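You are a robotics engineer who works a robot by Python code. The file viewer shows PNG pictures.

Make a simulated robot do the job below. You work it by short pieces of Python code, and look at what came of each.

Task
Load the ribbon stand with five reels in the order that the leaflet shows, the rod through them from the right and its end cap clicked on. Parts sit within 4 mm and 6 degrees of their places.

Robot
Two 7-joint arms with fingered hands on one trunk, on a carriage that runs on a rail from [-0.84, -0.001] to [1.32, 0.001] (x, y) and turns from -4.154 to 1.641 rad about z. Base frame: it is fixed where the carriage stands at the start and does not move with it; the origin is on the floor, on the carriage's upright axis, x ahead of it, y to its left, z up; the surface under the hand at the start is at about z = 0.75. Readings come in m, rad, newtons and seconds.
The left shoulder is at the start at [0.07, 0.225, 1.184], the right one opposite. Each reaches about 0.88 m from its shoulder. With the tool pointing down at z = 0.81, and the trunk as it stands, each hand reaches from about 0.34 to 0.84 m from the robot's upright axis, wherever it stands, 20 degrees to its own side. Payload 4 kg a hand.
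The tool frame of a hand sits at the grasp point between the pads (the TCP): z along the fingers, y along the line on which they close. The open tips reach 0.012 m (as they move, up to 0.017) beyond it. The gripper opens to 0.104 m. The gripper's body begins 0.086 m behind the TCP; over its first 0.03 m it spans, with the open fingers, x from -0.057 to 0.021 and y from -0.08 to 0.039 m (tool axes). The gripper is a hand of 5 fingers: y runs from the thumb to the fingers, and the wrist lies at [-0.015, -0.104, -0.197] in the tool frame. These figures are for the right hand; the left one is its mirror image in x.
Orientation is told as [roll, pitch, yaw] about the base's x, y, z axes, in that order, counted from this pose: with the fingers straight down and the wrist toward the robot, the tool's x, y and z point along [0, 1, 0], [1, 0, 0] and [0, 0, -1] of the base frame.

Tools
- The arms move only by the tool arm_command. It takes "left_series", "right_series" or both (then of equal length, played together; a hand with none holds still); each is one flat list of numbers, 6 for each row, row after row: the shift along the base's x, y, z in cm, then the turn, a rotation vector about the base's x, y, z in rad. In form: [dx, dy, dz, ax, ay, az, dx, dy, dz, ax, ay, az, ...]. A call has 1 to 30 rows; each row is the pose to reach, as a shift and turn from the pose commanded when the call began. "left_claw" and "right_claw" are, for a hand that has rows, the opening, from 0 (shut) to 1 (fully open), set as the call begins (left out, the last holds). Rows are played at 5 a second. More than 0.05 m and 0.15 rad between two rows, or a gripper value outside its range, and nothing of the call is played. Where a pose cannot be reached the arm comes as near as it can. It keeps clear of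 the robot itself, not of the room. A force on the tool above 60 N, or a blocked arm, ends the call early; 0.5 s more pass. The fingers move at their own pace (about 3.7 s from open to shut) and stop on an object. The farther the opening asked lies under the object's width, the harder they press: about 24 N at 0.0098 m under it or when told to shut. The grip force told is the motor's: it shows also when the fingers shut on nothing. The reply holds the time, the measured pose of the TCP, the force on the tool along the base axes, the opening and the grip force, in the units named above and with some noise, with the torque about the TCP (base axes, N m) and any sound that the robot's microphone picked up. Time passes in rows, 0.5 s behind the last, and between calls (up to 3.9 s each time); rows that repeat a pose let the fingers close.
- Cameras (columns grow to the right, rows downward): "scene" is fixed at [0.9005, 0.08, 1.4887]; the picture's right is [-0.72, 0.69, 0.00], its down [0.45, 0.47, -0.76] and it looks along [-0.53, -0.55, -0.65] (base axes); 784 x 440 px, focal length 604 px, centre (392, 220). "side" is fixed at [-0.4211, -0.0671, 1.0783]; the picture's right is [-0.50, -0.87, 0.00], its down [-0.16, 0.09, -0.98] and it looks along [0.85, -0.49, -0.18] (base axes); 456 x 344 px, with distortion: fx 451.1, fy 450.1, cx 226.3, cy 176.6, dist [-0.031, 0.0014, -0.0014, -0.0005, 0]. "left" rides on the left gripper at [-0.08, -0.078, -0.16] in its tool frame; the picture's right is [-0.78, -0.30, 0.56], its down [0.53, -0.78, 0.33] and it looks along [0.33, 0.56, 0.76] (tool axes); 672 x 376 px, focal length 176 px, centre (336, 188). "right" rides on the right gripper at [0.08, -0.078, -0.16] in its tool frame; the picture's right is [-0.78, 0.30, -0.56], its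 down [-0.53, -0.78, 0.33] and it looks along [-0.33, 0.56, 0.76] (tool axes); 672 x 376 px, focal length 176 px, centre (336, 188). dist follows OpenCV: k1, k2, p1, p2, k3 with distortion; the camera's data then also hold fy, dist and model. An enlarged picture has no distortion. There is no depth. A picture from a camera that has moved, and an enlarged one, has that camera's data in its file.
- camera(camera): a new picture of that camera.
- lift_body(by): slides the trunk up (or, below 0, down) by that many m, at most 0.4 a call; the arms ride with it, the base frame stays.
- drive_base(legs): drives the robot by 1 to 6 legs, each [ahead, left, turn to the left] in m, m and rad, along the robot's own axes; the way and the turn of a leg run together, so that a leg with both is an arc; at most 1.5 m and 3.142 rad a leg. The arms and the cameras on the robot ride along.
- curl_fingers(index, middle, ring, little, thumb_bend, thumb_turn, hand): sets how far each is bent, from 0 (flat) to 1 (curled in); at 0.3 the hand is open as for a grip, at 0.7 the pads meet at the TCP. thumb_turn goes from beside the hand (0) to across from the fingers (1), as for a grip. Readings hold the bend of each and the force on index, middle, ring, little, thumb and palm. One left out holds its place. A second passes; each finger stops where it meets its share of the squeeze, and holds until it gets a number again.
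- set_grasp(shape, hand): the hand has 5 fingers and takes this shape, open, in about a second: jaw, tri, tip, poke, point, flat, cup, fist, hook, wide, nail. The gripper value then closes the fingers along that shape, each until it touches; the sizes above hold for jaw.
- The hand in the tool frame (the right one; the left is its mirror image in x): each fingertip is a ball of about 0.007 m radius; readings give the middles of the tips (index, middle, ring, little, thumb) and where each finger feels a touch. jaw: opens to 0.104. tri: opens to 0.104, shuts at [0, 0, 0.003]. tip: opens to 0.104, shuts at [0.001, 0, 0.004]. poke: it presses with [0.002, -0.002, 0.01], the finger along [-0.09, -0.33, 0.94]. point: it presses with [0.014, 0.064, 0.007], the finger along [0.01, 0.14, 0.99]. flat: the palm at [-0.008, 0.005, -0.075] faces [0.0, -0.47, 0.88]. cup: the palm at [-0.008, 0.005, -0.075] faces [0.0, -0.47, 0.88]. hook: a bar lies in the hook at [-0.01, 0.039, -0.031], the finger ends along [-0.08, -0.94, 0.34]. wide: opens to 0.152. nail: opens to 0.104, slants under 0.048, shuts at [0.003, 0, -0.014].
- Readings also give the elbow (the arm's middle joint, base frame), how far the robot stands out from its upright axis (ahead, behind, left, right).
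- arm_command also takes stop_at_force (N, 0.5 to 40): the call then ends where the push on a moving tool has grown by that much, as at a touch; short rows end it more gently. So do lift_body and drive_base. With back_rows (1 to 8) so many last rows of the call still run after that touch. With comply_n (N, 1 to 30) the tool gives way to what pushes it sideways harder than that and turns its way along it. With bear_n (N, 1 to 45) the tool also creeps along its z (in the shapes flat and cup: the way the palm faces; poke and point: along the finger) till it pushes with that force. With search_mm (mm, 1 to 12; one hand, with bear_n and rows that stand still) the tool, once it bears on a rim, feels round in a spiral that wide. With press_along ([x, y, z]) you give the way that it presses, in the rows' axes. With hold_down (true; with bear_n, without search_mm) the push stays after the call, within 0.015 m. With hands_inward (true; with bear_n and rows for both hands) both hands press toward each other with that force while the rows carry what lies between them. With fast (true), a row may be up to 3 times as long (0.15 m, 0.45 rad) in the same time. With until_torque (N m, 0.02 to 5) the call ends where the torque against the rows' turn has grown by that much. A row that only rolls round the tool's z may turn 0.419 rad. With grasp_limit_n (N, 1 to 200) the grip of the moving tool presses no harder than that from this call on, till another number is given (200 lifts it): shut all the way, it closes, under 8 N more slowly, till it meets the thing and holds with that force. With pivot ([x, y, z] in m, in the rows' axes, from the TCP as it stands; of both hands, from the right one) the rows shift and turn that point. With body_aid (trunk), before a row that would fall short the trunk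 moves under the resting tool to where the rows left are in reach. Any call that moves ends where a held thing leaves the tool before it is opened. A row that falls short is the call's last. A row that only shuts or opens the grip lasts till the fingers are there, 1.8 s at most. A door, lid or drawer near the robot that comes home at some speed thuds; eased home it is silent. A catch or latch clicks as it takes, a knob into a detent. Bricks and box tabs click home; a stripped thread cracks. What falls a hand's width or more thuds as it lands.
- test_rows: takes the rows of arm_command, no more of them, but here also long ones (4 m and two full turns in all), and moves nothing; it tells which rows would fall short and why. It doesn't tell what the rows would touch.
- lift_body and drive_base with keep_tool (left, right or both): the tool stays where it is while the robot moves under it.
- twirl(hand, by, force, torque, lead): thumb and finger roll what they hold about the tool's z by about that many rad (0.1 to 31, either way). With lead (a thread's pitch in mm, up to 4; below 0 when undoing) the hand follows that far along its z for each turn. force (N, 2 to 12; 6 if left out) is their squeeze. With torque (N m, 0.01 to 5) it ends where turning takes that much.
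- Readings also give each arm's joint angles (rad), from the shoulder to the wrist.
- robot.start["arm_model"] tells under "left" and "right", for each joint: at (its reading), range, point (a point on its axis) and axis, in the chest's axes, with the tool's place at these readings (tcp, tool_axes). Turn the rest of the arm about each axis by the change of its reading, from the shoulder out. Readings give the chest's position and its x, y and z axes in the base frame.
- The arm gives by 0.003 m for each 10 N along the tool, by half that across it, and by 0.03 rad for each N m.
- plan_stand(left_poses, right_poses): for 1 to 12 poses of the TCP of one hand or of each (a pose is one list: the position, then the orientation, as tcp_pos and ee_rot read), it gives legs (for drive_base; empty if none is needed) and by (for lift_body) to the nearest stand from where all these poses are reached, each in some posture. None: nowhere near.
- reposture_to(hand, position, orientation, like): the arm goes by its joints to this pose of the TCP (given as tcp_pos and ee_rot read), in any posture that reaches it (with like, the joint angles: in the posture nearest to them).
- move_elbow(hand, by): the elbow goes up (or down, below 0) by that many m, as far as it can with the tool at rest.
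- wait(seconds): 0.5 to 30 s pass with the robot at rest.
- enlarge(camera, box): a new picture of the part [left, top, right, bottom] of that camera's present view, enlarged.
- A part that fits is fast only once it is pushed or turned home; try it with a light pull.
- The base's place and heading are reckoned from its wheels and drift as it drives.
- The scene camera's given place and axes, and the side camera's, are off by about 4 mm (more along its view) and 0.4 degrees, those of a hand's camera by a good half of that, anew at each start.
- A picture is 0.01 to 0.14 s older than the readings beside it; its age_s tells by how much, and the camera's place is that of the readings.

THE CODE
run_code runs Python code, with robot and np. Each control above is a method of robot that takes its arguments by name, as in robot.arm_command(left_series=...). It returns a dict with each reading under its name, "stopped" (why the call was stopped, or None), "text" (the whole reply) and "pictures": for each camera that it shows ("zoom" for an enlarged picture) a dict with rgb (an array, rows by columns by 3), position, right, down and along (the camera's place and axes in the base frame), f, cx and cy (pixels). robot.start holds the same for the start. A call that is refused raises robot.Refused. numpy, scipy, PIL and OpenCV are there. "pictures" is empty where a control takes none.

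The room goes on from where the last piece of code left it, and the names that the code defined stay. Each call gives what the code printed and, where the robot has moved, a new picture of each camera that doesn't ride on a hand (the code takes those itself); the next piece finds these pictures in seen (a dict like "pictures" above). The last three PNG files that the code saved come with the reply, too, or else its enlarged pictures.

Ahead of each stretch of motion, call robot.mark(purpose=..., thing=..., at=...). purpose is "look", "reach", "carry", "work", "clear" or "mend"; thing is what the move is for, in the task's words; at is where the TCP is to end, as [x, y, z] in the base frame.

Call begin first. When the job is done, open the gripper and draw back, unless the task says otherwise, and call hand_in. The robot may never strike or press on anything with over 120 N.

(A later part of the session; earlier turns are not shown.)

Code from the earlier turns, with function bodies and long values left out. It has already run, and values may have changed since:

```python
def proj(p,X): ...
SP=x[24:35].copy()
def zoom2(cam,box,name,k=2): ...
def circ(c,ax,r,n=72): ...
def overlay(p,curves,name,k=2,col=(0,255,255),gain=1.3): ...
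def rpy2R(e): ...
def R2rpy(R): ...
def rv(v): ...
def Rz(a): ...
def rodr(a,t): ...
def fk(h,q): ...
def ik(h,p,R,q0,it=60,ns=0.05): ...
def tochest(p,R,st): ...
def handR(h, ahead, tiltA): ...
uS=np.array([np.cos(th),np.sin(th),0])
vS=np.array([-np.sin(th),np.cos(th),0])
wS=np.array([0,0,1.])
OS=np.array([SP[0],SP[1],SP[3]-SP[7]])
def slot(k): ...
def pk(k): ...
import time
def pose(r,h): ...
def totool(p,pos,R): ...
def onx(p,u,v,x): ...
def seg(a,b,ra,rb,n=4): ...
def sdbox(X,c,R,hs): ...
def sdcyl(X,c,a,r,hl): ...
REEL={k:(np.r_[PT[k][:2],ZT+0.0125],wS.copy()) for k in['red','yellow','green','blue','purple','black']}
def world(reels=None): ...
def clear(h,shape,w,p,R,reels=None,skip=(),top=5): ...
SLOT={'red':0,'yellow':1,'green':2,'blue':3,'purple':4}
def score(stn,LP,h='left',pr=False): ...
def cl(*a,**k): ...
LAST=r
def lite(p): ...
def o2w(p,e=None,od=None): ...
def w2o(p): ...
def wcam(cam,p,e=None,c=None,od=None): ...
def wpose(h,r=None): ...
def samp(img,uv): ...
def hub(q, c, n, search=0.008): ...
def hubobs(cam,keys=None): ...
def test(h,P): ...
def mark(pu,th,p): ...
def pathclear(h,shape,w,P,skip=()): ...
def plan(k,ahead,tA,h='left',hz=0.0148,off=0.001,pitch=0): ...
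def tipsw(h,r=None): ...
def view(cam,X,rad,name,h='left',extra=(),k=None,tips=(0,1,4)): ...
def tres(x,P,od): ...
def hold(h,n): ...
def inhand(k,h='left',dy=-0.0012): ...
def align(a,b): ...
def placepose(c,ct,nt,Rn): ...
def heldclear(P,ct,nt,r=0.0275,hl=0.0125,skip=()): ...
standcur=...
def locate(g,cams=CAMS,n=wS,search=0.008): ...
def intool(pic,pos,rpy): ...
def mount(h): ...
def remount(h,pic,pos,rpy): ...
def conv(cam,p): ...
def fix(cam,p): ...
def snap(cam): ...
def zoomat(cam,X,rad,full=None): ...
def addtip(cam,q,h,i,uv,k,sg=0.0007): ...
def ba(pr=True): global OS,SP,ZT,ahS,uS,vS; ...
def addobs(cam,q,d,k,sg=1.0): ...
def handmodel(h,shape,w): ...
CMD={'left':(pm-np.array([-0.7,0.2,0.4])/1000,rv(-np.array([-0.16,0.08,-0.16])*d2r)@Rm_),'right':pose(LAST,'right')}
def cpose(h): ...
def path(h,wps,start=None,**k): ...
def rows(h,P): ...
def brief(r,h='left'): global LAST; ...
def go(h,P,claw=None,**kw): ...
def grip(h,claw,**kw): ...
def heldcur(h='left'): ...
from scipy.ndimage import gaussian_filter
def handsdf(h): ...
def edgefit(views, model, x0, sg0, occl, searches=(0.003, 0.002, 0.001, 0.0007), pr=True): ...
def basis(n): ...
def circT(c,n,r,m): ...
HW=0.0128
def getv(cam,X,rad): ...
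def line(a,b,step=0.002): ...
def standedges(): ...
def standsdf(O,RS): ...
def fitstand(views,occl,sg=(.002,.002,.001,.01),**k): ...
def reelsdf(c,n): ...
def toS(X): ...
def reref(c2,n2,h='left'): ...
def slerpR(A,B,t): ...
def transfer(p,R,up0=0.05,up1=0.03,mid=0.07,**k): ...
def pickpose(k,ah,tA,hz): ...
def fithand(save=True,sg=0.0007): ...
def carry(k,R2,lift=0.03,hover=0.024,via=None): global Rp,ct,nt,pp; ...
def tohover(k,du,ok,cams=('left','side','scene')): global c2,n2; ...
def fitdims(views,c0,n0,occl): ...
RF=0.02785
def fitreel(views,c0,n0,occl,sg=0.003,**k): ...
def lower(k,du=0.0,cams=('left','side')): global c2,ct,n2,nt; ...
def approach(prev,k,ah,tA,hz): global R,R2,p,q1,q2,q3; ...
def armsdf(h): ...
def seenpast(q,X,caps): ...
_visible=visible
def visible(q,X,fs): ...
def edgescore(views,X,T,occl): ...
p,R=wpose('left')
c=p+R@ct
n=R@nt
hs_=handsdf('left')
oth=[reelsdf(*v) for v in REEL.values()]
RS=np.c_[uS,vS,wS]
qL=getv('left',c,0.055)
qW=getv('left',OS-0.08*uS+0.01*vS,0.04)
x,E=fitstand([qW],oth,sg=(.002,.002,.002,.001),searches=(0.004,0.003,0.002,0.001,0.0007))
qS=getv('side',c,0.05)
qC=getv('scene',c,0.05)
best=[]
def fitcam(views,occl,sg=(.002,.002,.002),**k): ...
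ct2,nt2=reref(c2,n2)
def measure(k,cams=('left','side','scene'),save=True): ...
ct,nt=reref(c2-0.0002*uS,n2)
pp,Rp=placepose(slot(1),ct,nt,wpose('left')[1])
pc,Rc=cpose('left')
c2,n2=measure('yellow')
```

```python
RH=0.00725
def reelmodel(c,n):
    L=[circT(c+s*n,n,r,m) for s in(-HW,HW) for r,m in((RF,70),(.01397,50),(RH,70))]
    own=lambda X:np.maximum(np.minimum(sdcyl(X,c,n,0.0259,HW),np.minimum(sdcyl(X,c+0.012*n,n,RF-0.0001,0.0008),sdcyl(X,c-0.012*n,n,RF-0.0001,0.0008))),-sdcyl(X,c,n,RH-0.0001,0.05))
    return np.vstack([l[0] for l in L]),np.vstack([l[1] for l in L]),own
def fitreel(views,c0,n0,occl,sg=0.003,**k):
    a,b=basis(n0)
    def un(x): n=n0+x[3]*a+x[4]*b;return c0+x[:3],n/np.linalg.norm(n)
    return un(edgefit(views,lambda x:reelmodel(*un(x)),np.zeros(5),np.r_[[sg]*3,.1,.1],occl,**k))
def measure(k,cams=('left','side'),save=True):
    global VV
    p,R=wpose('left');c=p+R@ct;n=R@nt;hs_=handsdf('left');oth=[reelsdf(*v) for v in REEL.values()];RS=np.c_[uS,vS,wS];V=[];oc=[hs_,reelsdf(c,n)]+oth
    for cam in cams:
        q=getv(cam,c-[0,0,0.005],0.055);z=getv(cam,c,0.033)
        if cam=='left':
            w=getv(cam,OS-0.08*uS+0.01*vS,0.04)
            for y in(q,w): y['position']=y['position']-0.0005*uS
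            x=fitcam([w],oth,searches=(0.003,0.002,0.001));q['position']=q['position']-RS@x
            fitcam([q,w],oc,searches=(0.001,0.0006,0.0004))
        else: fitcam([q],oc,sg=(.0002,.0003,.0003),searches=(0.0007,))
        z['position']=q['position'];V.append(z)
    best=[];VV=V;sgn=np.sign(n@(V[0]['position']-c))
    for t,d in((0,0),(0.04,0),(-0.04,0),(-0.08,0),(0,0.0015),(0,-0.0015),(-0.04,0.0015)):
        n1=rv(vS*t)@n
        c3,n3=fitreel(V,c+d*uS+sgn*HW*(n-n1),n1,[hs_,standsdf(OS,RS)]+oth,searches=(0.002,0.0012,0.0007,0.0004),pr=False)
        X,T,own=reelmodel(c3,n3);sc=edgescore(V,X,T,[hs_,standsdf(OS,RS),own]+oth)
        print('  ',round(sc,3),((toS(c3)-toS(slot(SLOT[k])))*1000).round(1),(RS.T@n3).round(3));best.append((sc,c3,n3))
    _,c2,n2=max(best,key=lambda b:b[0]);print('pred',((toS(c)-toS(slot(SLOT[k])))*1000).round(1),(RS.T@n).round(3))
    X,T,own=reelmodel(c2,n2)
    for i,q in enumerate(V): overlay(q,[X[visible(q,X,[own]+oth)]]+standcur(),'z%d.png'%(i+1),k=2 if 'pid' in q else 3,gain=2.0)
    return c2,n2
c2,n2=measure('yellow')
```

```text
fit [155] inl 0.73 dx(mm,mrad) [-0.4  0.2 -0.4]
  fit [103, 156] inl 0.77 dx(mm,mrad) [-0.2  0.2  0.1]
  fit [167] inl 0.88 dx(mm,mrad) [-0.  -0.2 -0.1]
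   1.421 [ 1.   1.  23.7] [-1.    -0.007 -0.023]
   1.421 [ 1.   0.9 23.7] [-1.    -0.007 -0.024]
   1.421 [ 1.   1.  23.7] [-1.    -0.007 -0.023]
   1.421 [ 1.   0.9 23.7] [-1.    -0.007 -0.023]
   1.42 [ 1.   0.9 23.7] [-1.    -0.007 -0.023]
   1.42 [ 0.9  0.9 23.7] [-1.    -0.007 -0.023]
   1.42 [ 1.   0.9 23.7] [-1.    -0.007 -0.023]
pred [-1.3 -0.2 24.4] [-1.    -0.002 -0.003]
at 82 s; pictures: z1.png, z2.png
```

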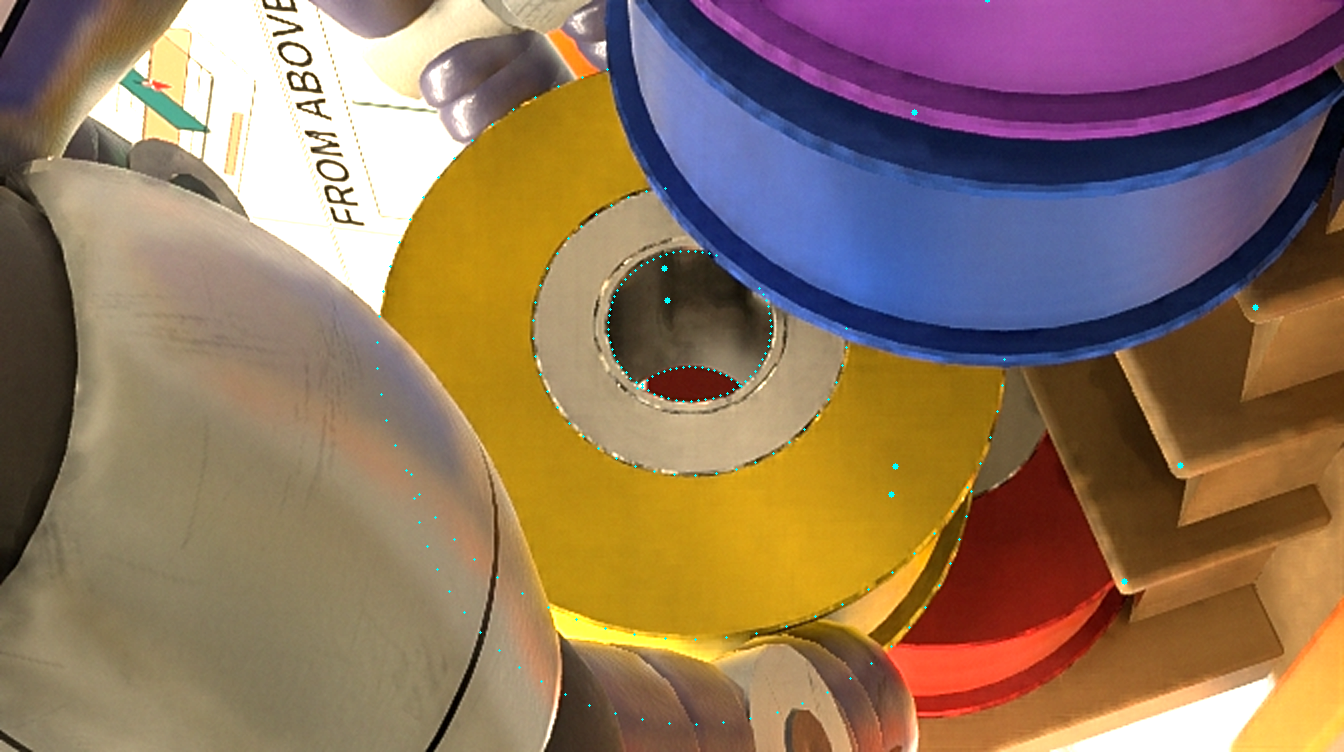

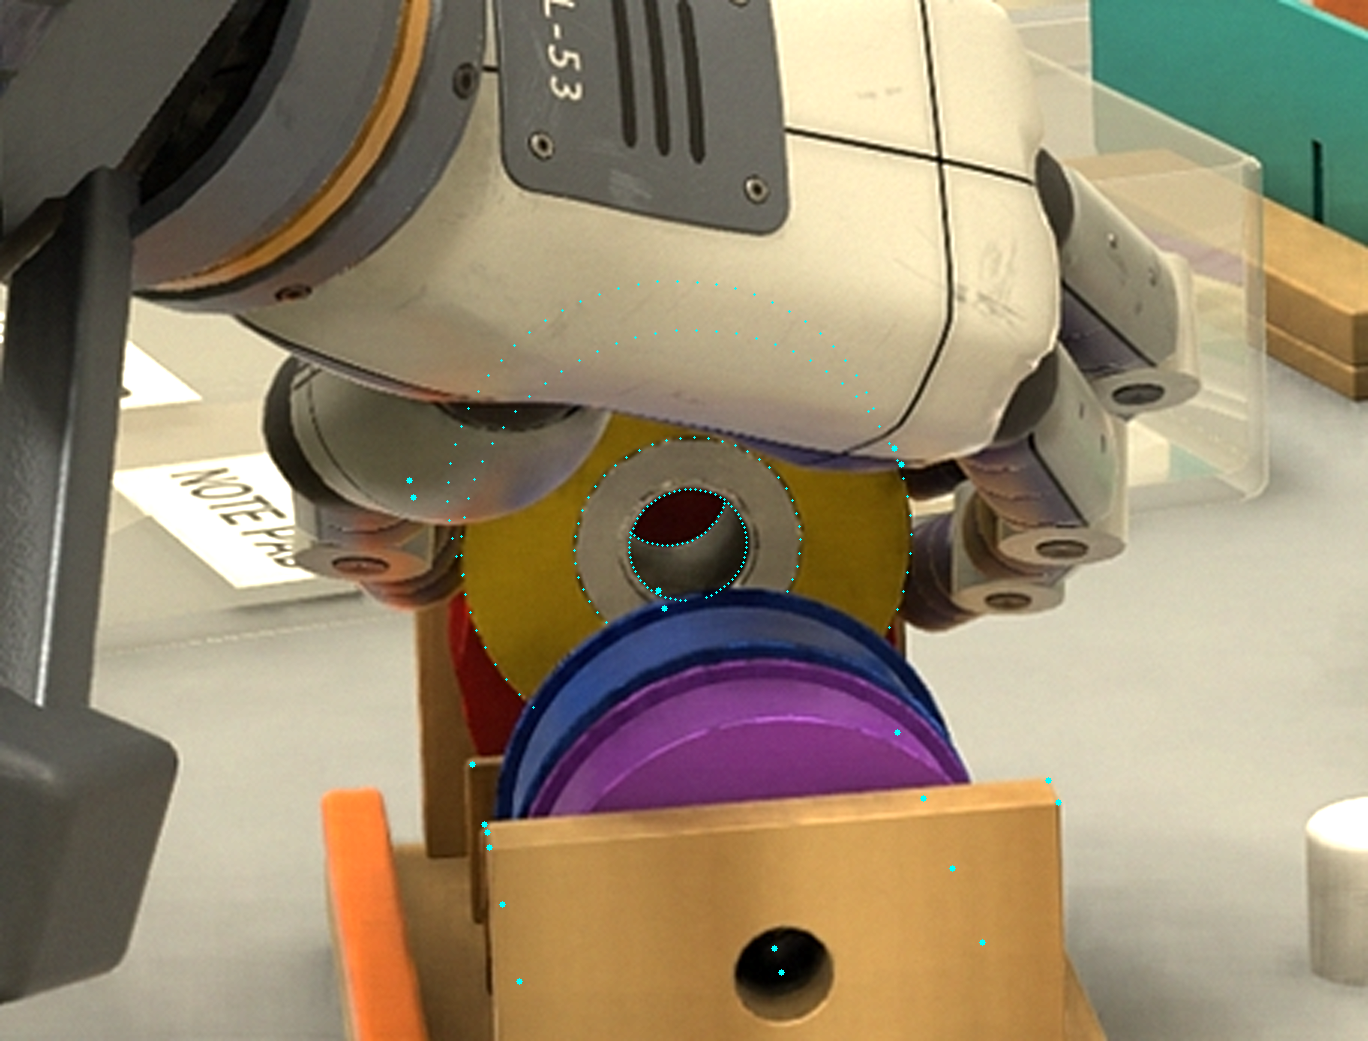

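```python
def step(k,dz,du=0.0,rot=1.0,**kw):
    global ct,nt,c2,n2
    ct,nt=reref(c2,n2);pc,Rc=cpose('left');tgt=pc+(slot(SLOT[k])-c2)+du*uS+[0,0,dz];Rn=slerpR(Rc,align(n2,uS*np.sign(n2@uS))@Rc,rot)
    r=go('left',path('left',[(tgt,Rn)],vs=0.003),**kw)
    c2,n2=measure(k);return r
r=step('yellow',0.0185,du=0.0003)
```

```text
t 82.4 stopped None heard None {'tcp_pos': [0.53, -0.375, 0.812], 'ee_rot': [0.978, -0.001, -1.797], 'force': [0.7, -0.2, -0.2], 'moment': [-0.04, 0.01, 0.02], 'width': 0.0482, 'grip_force': 11.8, 'bend': [0.53, 0.53, 1.0, 1.0, 0.51, 1.0], 'finger forces': [5.8, 7.2, 0.0, 0.0, 12.5, 0.1], 'fingertips': [[-0.0092, 0.03, 0.0044], [0.0097, 0.0297, 0.0037], [0.025, -0.0045, -0.0661], [0.0375, -0.0067, -0.0712], [0.0002, -0.0361, 0.0035]], 'touch': [[-0.0088, 0.0263, 0.0032], [0.0075, 0.0248, 0.0039], None, None, [-0.0015, -0.0293, 0.003]], 'joint angles': [0.365, 0.712, -1.48, 2.04, -0.536, -1.95, 0.831], 'elbow': [0.7124, -0.2134, 1.0146]}
  err mm [1.3 1.3 1.3] deg [ 0.12 -0.23  0.65]
  fit [103] inl 0.82 dx(mm,mrad) [ 0.6 -0.2  1.2]
  fit [63, 108] inl 0.76 dx(mm,mrad) [-0.3  0.2  0.1]
  fit [167] inl 0.86 dx(mm,mrad) [-0.  -0.2 -0.1]
   0.916 [ 5.6  0.7 15.7] [-0.996  0.027  0.081]
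   0.886 [ 4.2  1.  15.5] [-0.993  0.002  0.12 ]
   0.791 [ 6.4  0.8 16.3] [-1.     0.015  0.024]
   1.043 [ 4.   1.1 16.3] [-0.993 -0.024 -0.112]
   0.871 [ 5.   1.6 16.2] [-0.997 -0.043  0.057]
   0.905 [ 5.5  0.7 15.6] [-0.996  0.026  0.086]
   0.797 [ 6.4  0.7 16.3] [-1.     0.019  0.023]
pred [ 2.2  1.4 16.8] [-1.    -0.009 -0.001]
at 82 s; pictures: scene, side, z1.png, z2.png
```

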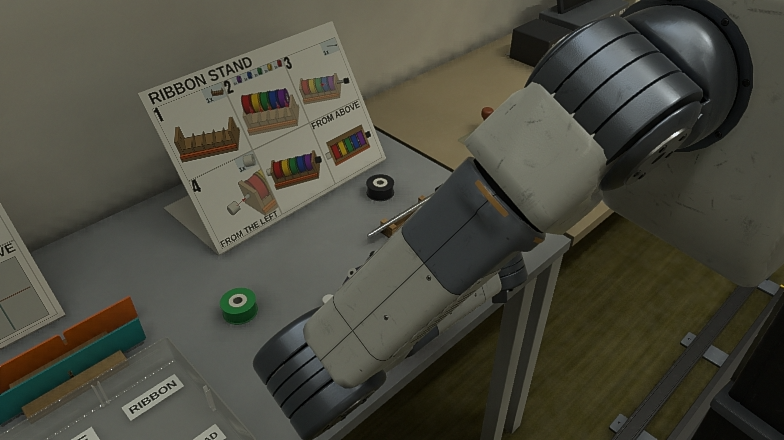

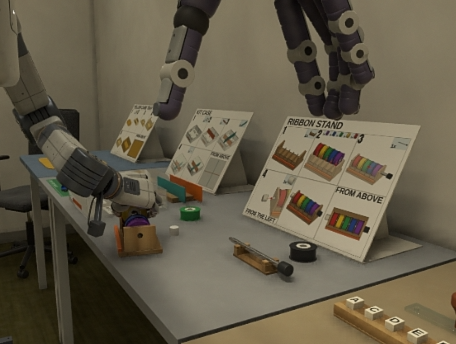

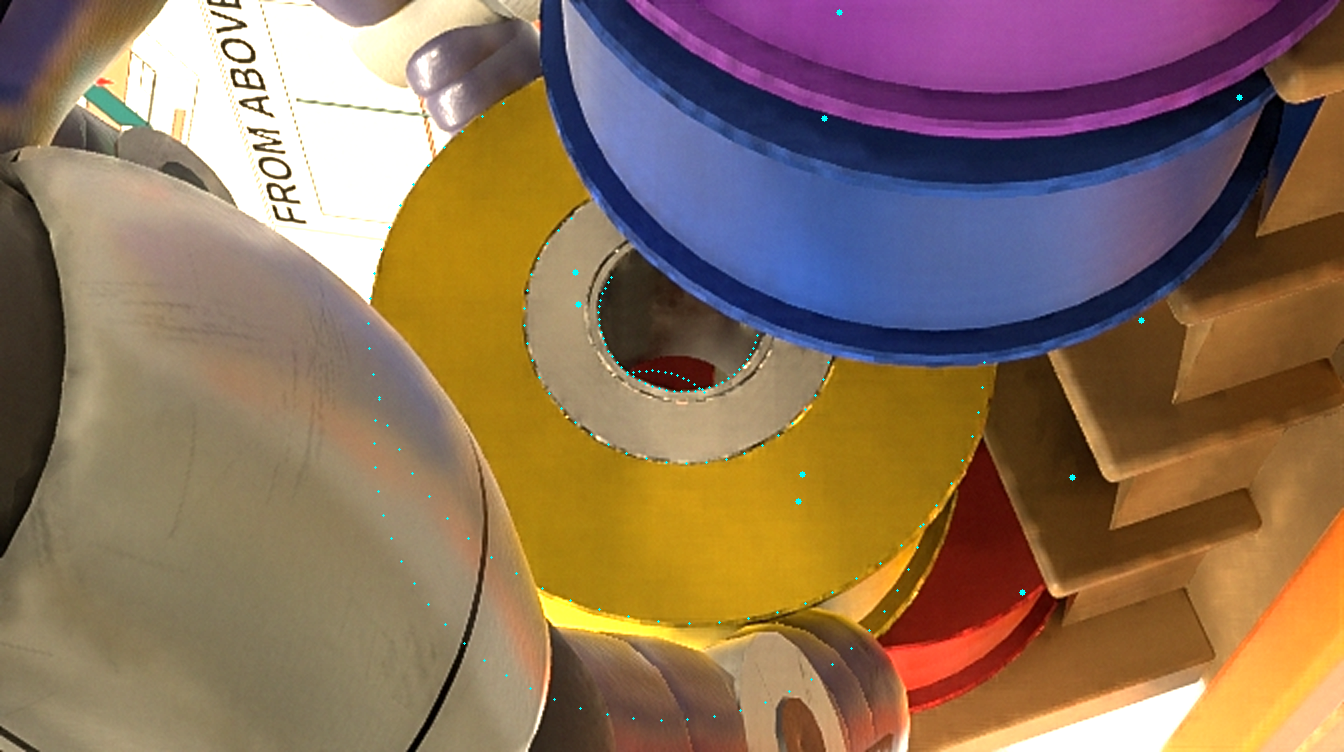

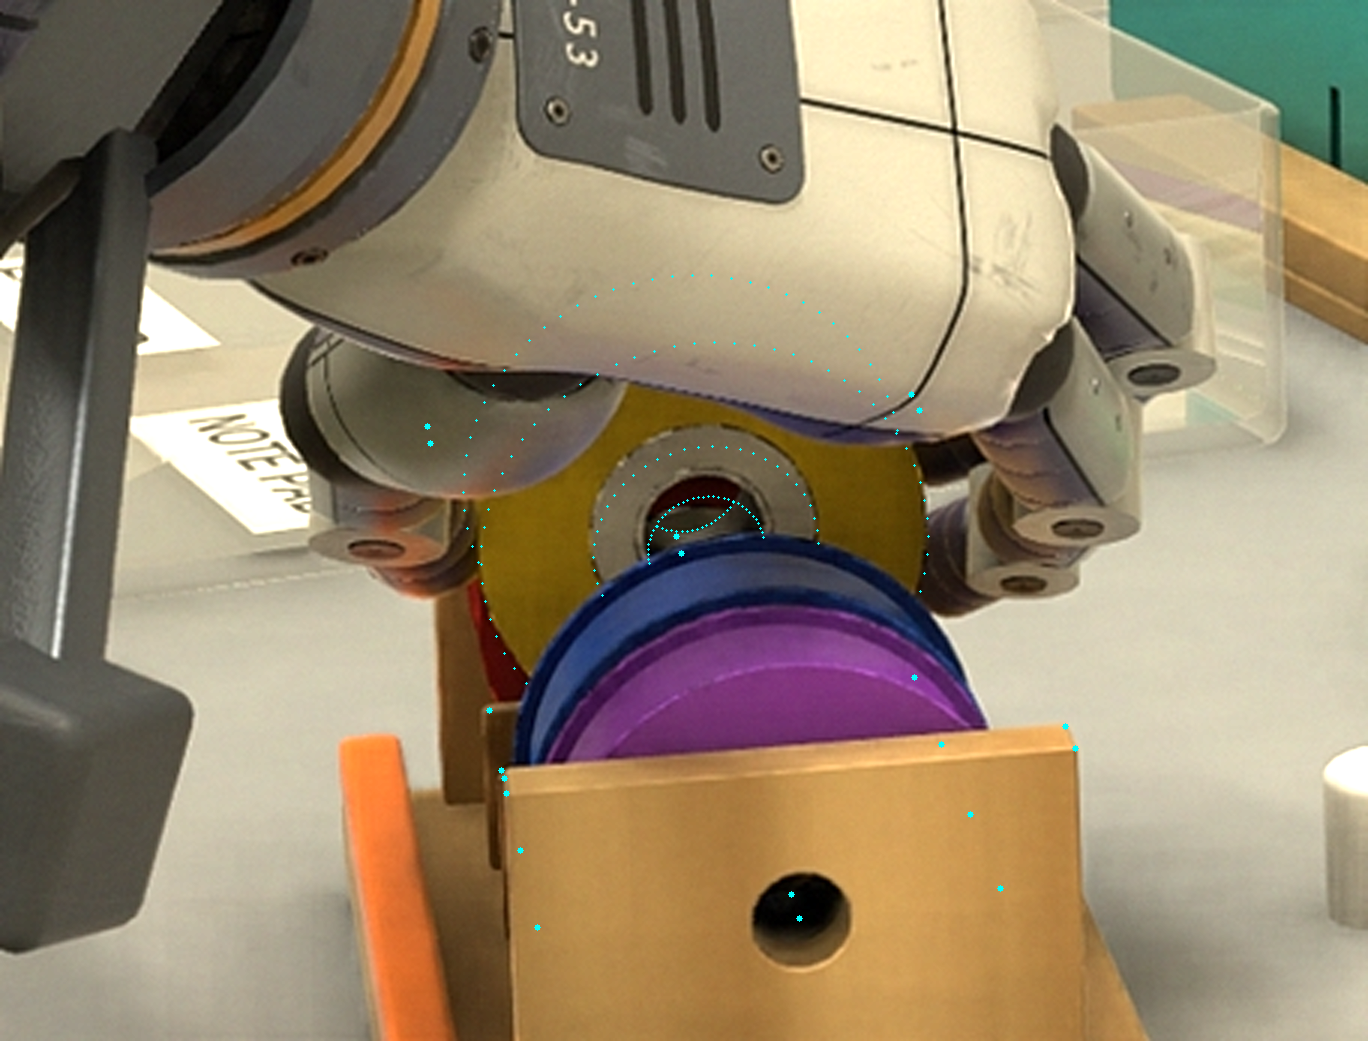

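```python
def sceneedges():
    E,T=standedges();hd=SP[7]-SP[8];L=[(E,T)]
    for k in range(4):
        for d in(-.0014,.0014): L.append(line([(k-1.5)*.031+d,.028,hd-0.001],[(k-1.5)*.031+d,.028,-0.031],.002))
    RS=np.c_[uS,vS,wS];X=np.vstack([l[0] for l in L])@RS.T+OS;T=np.vstack([l[1] for l in L])@RS.T
    return X,T
def fitcam6(views,occl,piv,starts,pr=True):
    X0,T0=sceneedges();own0=standsdf(OS,np.c_[uS,vS,wS])
    def model(x):
        Q=rv(x[3:]);return (X0-piv)@Q.T+piv+x[:3],T0@Q.T,lambda X:own0((X-piv-x[:3])@Q+piv)
    best=[]
    for s in starts:
        x=edgefit(views,model,np.array(s,float),np.r_[[.002]*3,[.006]*3],occl,searches=(0.002,0.0012,0.0007,0.0004),pr=False)
        X,T,own=model(x);best.append((edgescore(views,X,T,occl+[own]),x))
    best.sort(key=lambda b:-b[0])
    if pr:
        for sc,x in best[:4]: print('   cam',round(sc,3),(x*1000).round(1))
    x=best[0][1];Q=rv(x[3:]).T
    def app(q):
        q['position']=Q@(q['position']-piv-x[:3])+piv
        for k in('right','down','along'):q[k]=Q@q[k]
    return app
raw=robot.camera(camera='left')['pictures']['left'];mine=snap('left');print((raw['position']-mine['position'])*1000,np.cross(mine['along'],raw['along'])*1000)
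def measure(k,cams=('left','side'),save=True):
    global VV
    p,R=wpose('left');c=p+R@ct;n=R@nt;hs_=handsdf('left');oth=[reelsdf(*v) for v in REEL.values()];RS=np.c_[uS,vS,wS];V=[];oc=[hs_,reelsdf(c,n)]+oth
    for cam in cams:
        q=getv(cam,c-[0,0,0.008],0.06);z=getv(cam,c,0.033)
        if cam=='left':
            w=getv(cam,OS-0.08*uS+0.01*vS,0.04)
            st=[np.zeros(6)]+[np.r_[s*0.002*d,0,0,0] for d in(uS,vS,wS) for s in(1,-1)]
            app=fitcam6([q,w],oc,c,st);tool={'position':p,'right':R[:,0],'down':R[:,1],'along':R[:,2]}
            for y in(q,w,z,tool):app(y)
            R1=np.c_[tool['right'],tool['down'],tool['along']];c1=tool['position']+R1@ct;n0=R1@nt
            X=sceneedges()[0];overlay(q,[X[visible(q,X,oc+[standsdf(OS,RS)])]],'z3.png',gain=1.8)
        else: fitcam([q],oc,sg=(.0002,.0003,.0003),searches=(0.0007,),pr=False);z['position']=q['position']
        V.append(z)
    best=[];VV=V;sgn=np.sign(n@(V[0]['position']-c))
    for t,d in((0,0),(0.05,0),(-0.05,0),(0,0.0015),(0,-0.0015)):
        n1=rv(vS*t)@n0
        c3,n3=fitreel(V,c1+d*uS,n1,[hs_,standsdf(OS,RS)]+oth,searches=(0.002,0.0012,0.0007,0.0004),pr=False)
        X,T,own=reelmodel(c3,n3);sc=edgescore(V,X,T,[hs_,standsdf(OS,RS),own]+oth)
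        print('  ',round(sc,3),((toS(c3)-toS(slot(SLOT[k])))*1000).round(1),(RS.T@n3).round(3));best.append((sc,c3,n3))
    _,c2,n2=max(best,key=lambda b:b[0]);print('pred',((toS(c)-toS(slot(SLOT[k])))*1000).round(1),(RS.T@n).round(3),'by cam',((toS(c1)-toS(slot(SLOT[k])))*1000).round(1))
    X,T,own=reelmodel(c2,n2)
    for i,q in enumerate(V[:2]): overlay(q,[X[visible(q,X,[own]+oth)]]+standcur(),'z%d.png'%(i+1),k=2 if 'pid' in q else 3,gain=2.0)
    return c2,n2
t0=time.time();c2,n2=measure('yellow');print(time.time()-t0)
```

```text
[ 0.0775 -1.0216  0.3394] [ 0.5987  0.6316 -0.3778]
   cam 0.766 [ 0.8  0.3 -0.9 -8.8 -6.2  3.1]
   cam 0.68 [ -4.9   3.4   0.7 -11.    0.3 -12.6]
   cam 0.654 [ 1.3  0.  -0.8  5.6 15.8  3.5]
   cam 0.639 [ 1.   0.3  1.6 -7.3  0.1  3.6]
   1.27 [ 1.6  1.3 17.2] [-1.    -0.005  0.017]
   1.263 [ 1.5  1.4 17.1] [-1.    -0.007  0.022]
   1.267 [ 2.   1.3 17.8] [-0.999 -0.011 -0.038]
   1.264 [ 2.1  1.3 17.8] [-0.999 -0.012 -0.038]
   1.26 [ 1.5  1.4 17.1] [-1.    -0.008  0.02 ]
pred [ 2.2  1.4 16.8] [-1.    -0.009 -0.001] by cam [ 1.5  0.8 17.7]
19.86831283569336
at 82 s; pictures: z3.png, z1.png, z2.png
```

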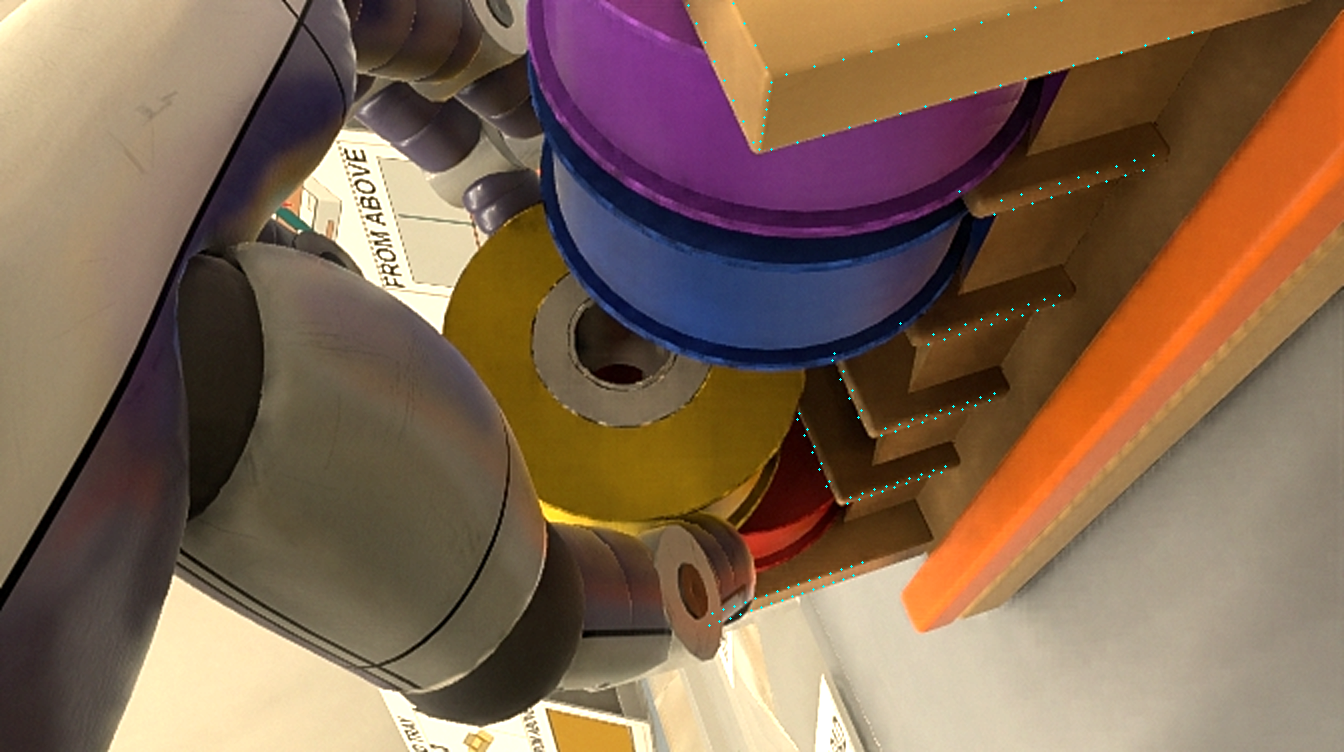

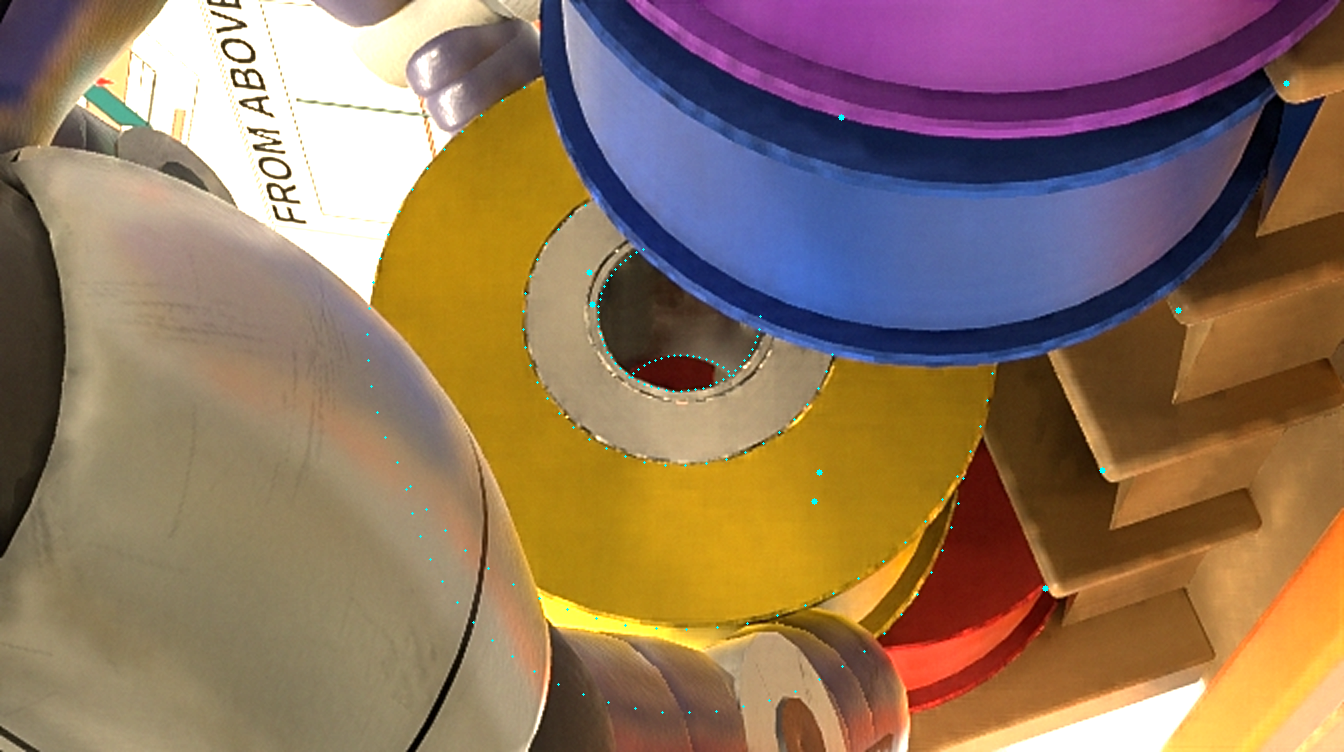

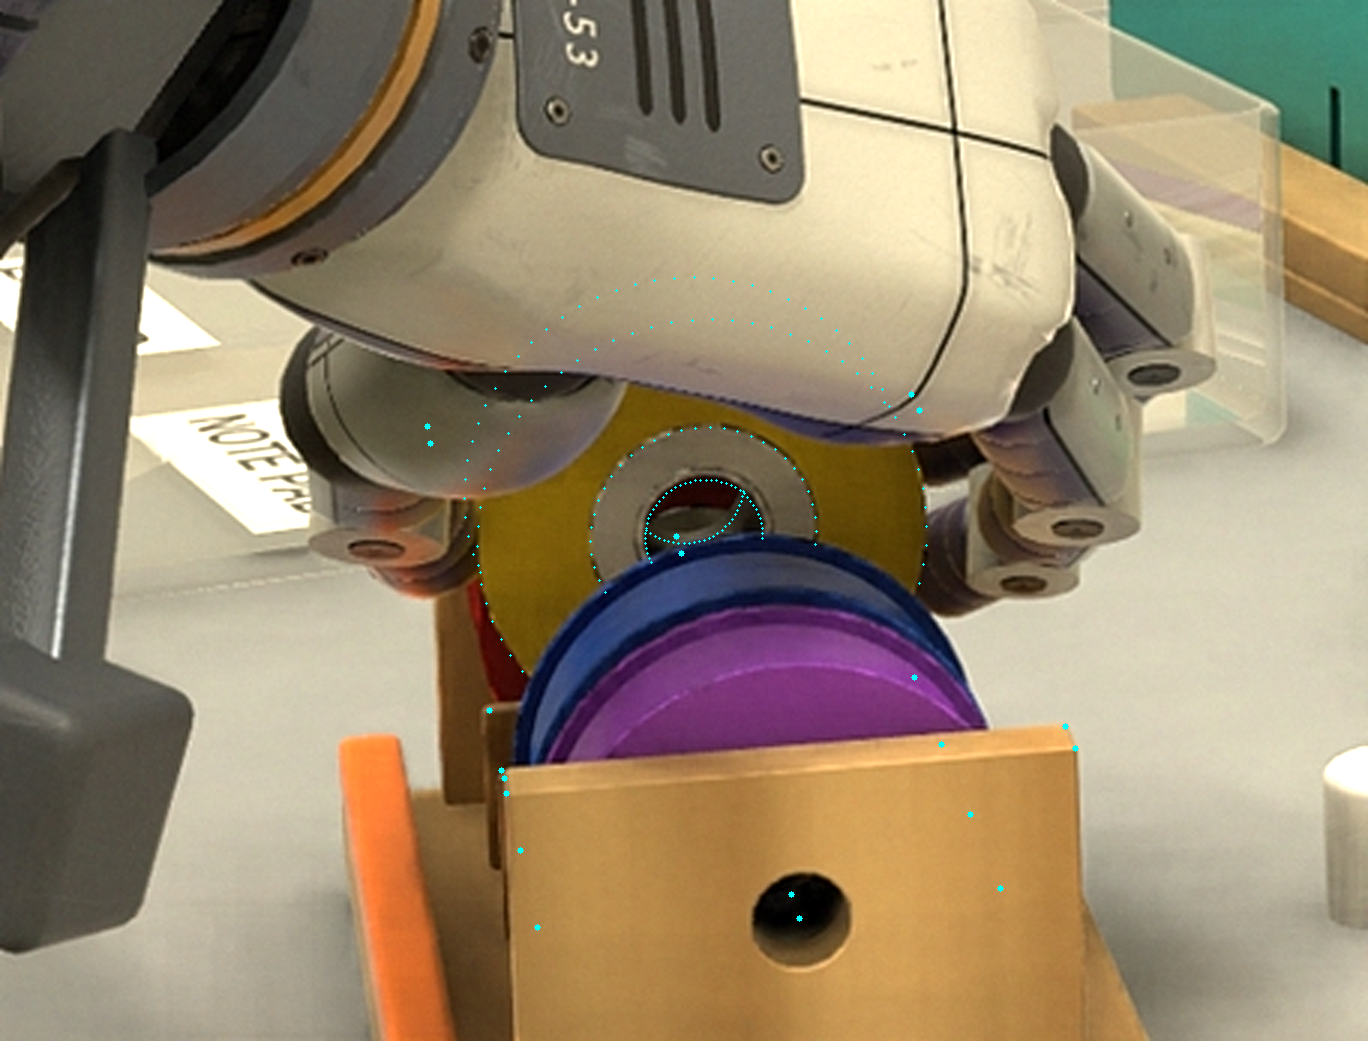

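```python
from scipy.optimize import minimize
def camshift(views,occl,rng=0.004):
    # brute-force shift of the stand against the picture
    E,T=standedges();RS=np.c_[uS,vS,wS];X0=E@RS.T+OS;T0=T@RS.T;D=[]
    for q in views:
        H,W=q['rgb'].shape[:2];uv=proj(q,X0);ok=visible(q,X0,occl+[standsdf(OS,RS)])&(uv[:,0]>10)&(uv[:,0]<W-10)&(uv[:,1]>10)&(uv[:,1]<H-10)
        t=proj(q,X0+1e-4*T0)-uv;t/=np.linalg.norm(t,axis=1)[:,None]+1e-12;D.append((q,X0[ok],np.c_[-t[:,1],t[:,0]][ok]))
    def mk(s):
        G=[[(gaussian_filter(np.sqrt(q['rgb'][...,c].astype(float)),s,order=(0,1)),gaussian_filter(np.sqrt(q['rgb'][...,c].astype(float)),s,order=(1,0))) for c in(0,2)] for q,_,_ in D]
        def f(x):
            tot=[]
            for (q,X,n),g in zip(D,G):
                uv=proj(q,X+RS@x);tot.append(np.sqrt(np.sqrt(sum((samp(a,uv)*n[:,0]+samp(b,uv)*n[:,1])**2 for a,b in g))*s+0.02))
            return -np.concatenate(tot).mean()
        return f
    f=mk(3);g=np.arange(-rng,rng+1e-9,0.001);cand=sorted((f(np.array([a,b,c])),a,b,c) for a in g for b in g for c in g)[:4];f2=mk(1.2);out=[]
    for cd in cand:
        x=np.array(cd[1:])
        for ff in(f,f2):
            r=minimize(lambda y:ff(y/1000),x*1000,method='Nelder-Mead',options=dict(initial_simplex=np.r_[[x*1000],x*1000+0.4*np.eye(3)],xatol=0.03,fatol=1e-4));x=r.x/1000
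        out.append((r.fun,x))
    sc,x=min(out,key=lambda o:o[0]);print('   camshift',round(sc,3),(x*1000).round(2));return x
def measure(k,cams=('left','side'),save=True):
    global VV
    p,R=wpose('left');c=p+R@ct;n=R@nt;hs_=handsdf('left');oth=[reelsdf(*v) for v in REEL.values()];RS=np.c_[uS,vS,wS];V=[];oc=[hs_,reelsdf(c,n)]+oth
    for cam in cams:
        q=getv(cam,c-[0,0,0.008],0.06);z=getv(cam,c,0.033)
        if cam=='left':
            w=getv(cam,OS-0.08*uS+0.01*vS,0.04);xs=camshift([q,w],oc);q['position']=q['position']-RS@xs
            X=sceneedges()[0];overlay(q,[X[visible(q,X,oc+[standsdf(OS,RS)])]],'z3.png',gain=1.8)
        else: fitcam([q],oc,sg=(.0002,.0003,.0003),searches=(0.0007,),pr=False)
        z['position']=q['position'];V.append(z)
    best=[];VV=V
    for t,d in((0,0),(0.04,0),(-0.04,0),(0,0.0015),(0,-0.0015)):
        c3,n3=fitreel(V,c+d*uS,rv(vS*t)@n,[hs_,standsdf(OS,RS)]+oth,searches=(0.002,0.0012,0.0007,0.0004),pr=False)
        X,T,own=reelmodel(c3,n3);sc=edgescore(V,X,T,[hs_,standsdf(OS,RS),own]+oth)
        print('  ',round(sc,3),((toS(c3)-toS(slot(SLOT[k])))*1000).round(1),(RS.T@n3).round(3));best.append((sc,c3,n3))
    _,c2,n2=max(best,key=lambda b:b[0]);print('pred',((toS(c)-toS(slot(SLOT[k])))*1000).round(1),(RS.T@n).round(3),'true tcp',((toS(p)-xs-toS(slot(SLOT[k])))*1000).round(1))
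    X,T,own=reelmodel(c2,n2)
    for i,q in enumerate(V[:2]): overlay(q,[X[visible(q,X,[own]+oth)]]+standcur(),'z%d.png'%(i+1),k=2 if 'pid' in q else 3,gain=2.0)
    return c2,n2
t0=time.time();c2,n2=measure('yellow');print(time.time()-t0)
```

```text
camshift -0.823 [ 0.51  0.33 -1.62]
   1.332 [ 1.9  1.4 18.1] [-1.    -0.005 -0.021]
   1.216 [ 1.3  1.6 17.3] [-0.999 -0.016  0.045]
   1.334 [ 1.9  1.4 18.1] [-1.    -0.005 -0.022]
   1.333 [ 1.9  1.4 18.1] [-1.    -0.005 -0.021]
   1.331 [ 1.9  1.4 18.1] [-1.    -0.006 -0.021]
pred [ 2.2  1.4 16.8] [-1.    -0.009 -0.001] true tcp [-3.2  0.2 19. ]
11.832077026367188
at 82 s; pictures: z3.png, z1.png, z2.png
```

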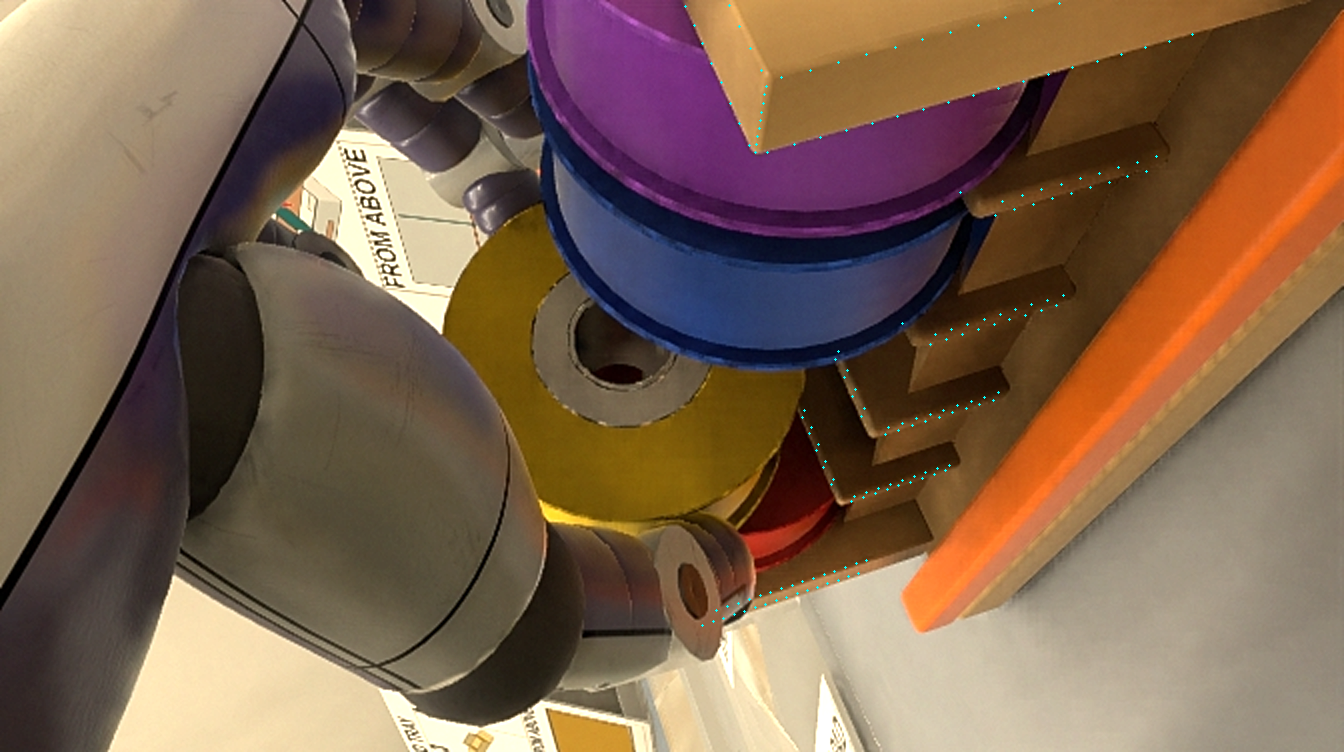

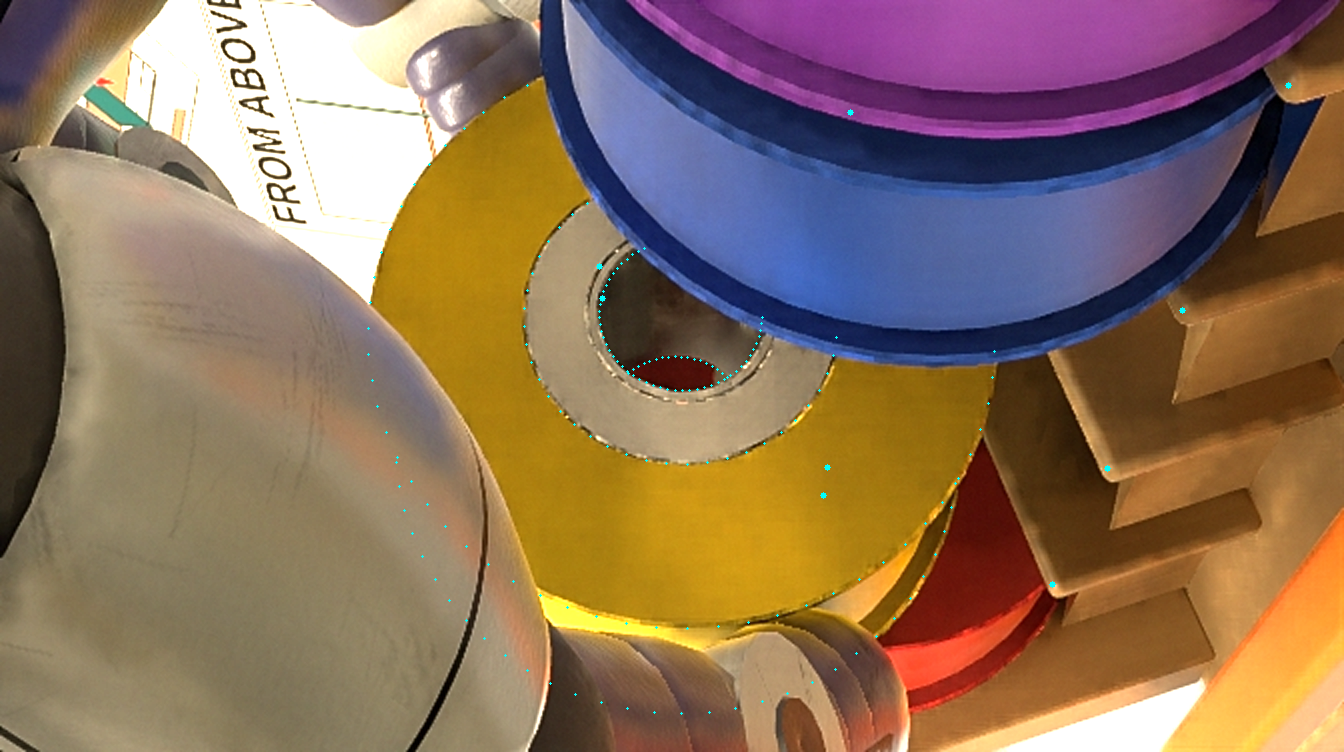

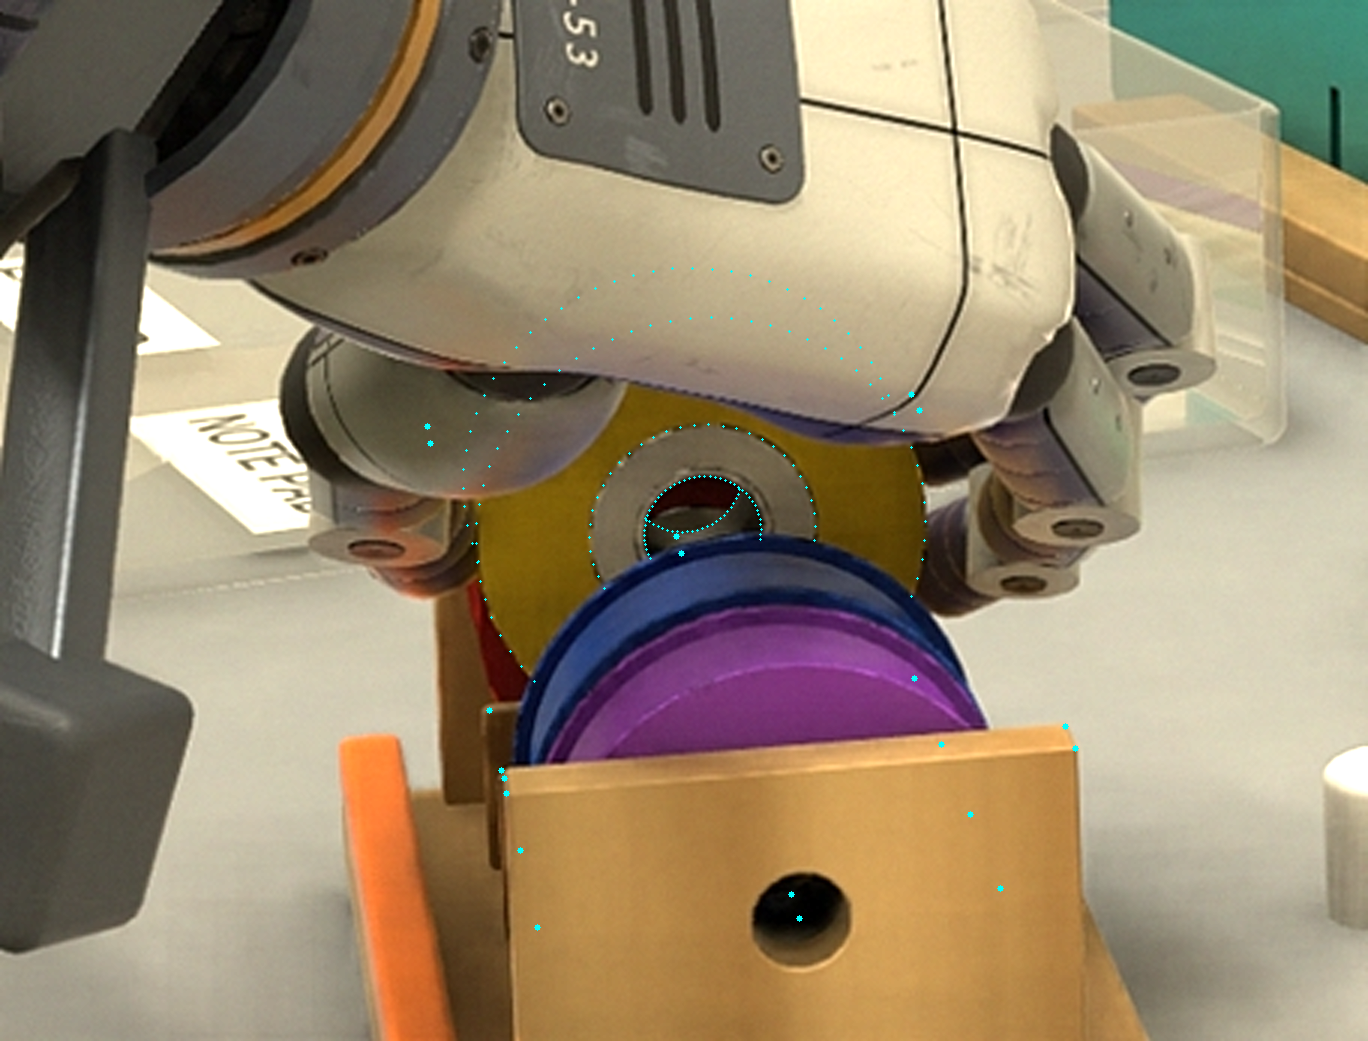

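```python
r=step('yellow',0.018,du=-0.0001,rot=0.0)
```

```text
t 83.2 stopped None heard None {'tcp_pos': [0.5265, -0.3768, 0.8115], 'ee_rot': [0.978, -0.001, -1.799], 'force': [0.3, -1.6, -1.1], 'moment': [0.01, 0.02, 0.02], 'width': 0.0482, 'grip_force': 11.9, 'bend': [0.53, 0.53, 1.0, 1.0, 0.51, 1.0], 'finger forces': [5.9, 7.2, 0.0, 0.0, 12.5, 0.0], 'fingertips': [[-0.0092, 0.03, 0.0044], [0.0097, 0.0297, 0.0037], [0.025, -0.0045, -0.0661], [0.0375, -0.0067, -0.0712], [0.0002, -0.0361, 0.0035]], 'touch': [[-0.0074, 0.0249, 0.0025], [0.008, 0.025, 0.0037], None, None, [-0.0019, -0.0293, 0.0026]], 'joint angles': [0.318, 0.696, -1.422, 2.03, -0.571, -1.929, 0.792], 'elbow': [0.7072, -0.2009, 1.0095]}
  err mm [0.1 0.4 0.9] deg [ 0.12 -0.23  0.53]
   camshift -0.797 [ 0.26  0.53 -0.69]
   1.389 [-1.1 -1.3 16.7] [-1.    -0.005 -0.02 ]
   1.4 [-1.1 -1.2 16.7] [-1.    -0.007 -0.015]
   1.391 [-1.1 -1.3 16.7] [-1.    -0.006 -0.019]
   1.391 [-1.1 -1.3 16.7] [-1.    -0.006 -0.019]
   1.39 [-1.1 -1.3 16.7] [-1.    -0.005 -0.02 ]
pred [-1.1 -1.2 17.6] [-1.    -0.003 -0.022] true tcp [-5.9 -2.6 17.5]
at 83 s; pictures: scene, side, z3.png, z1.png, z2.png
```

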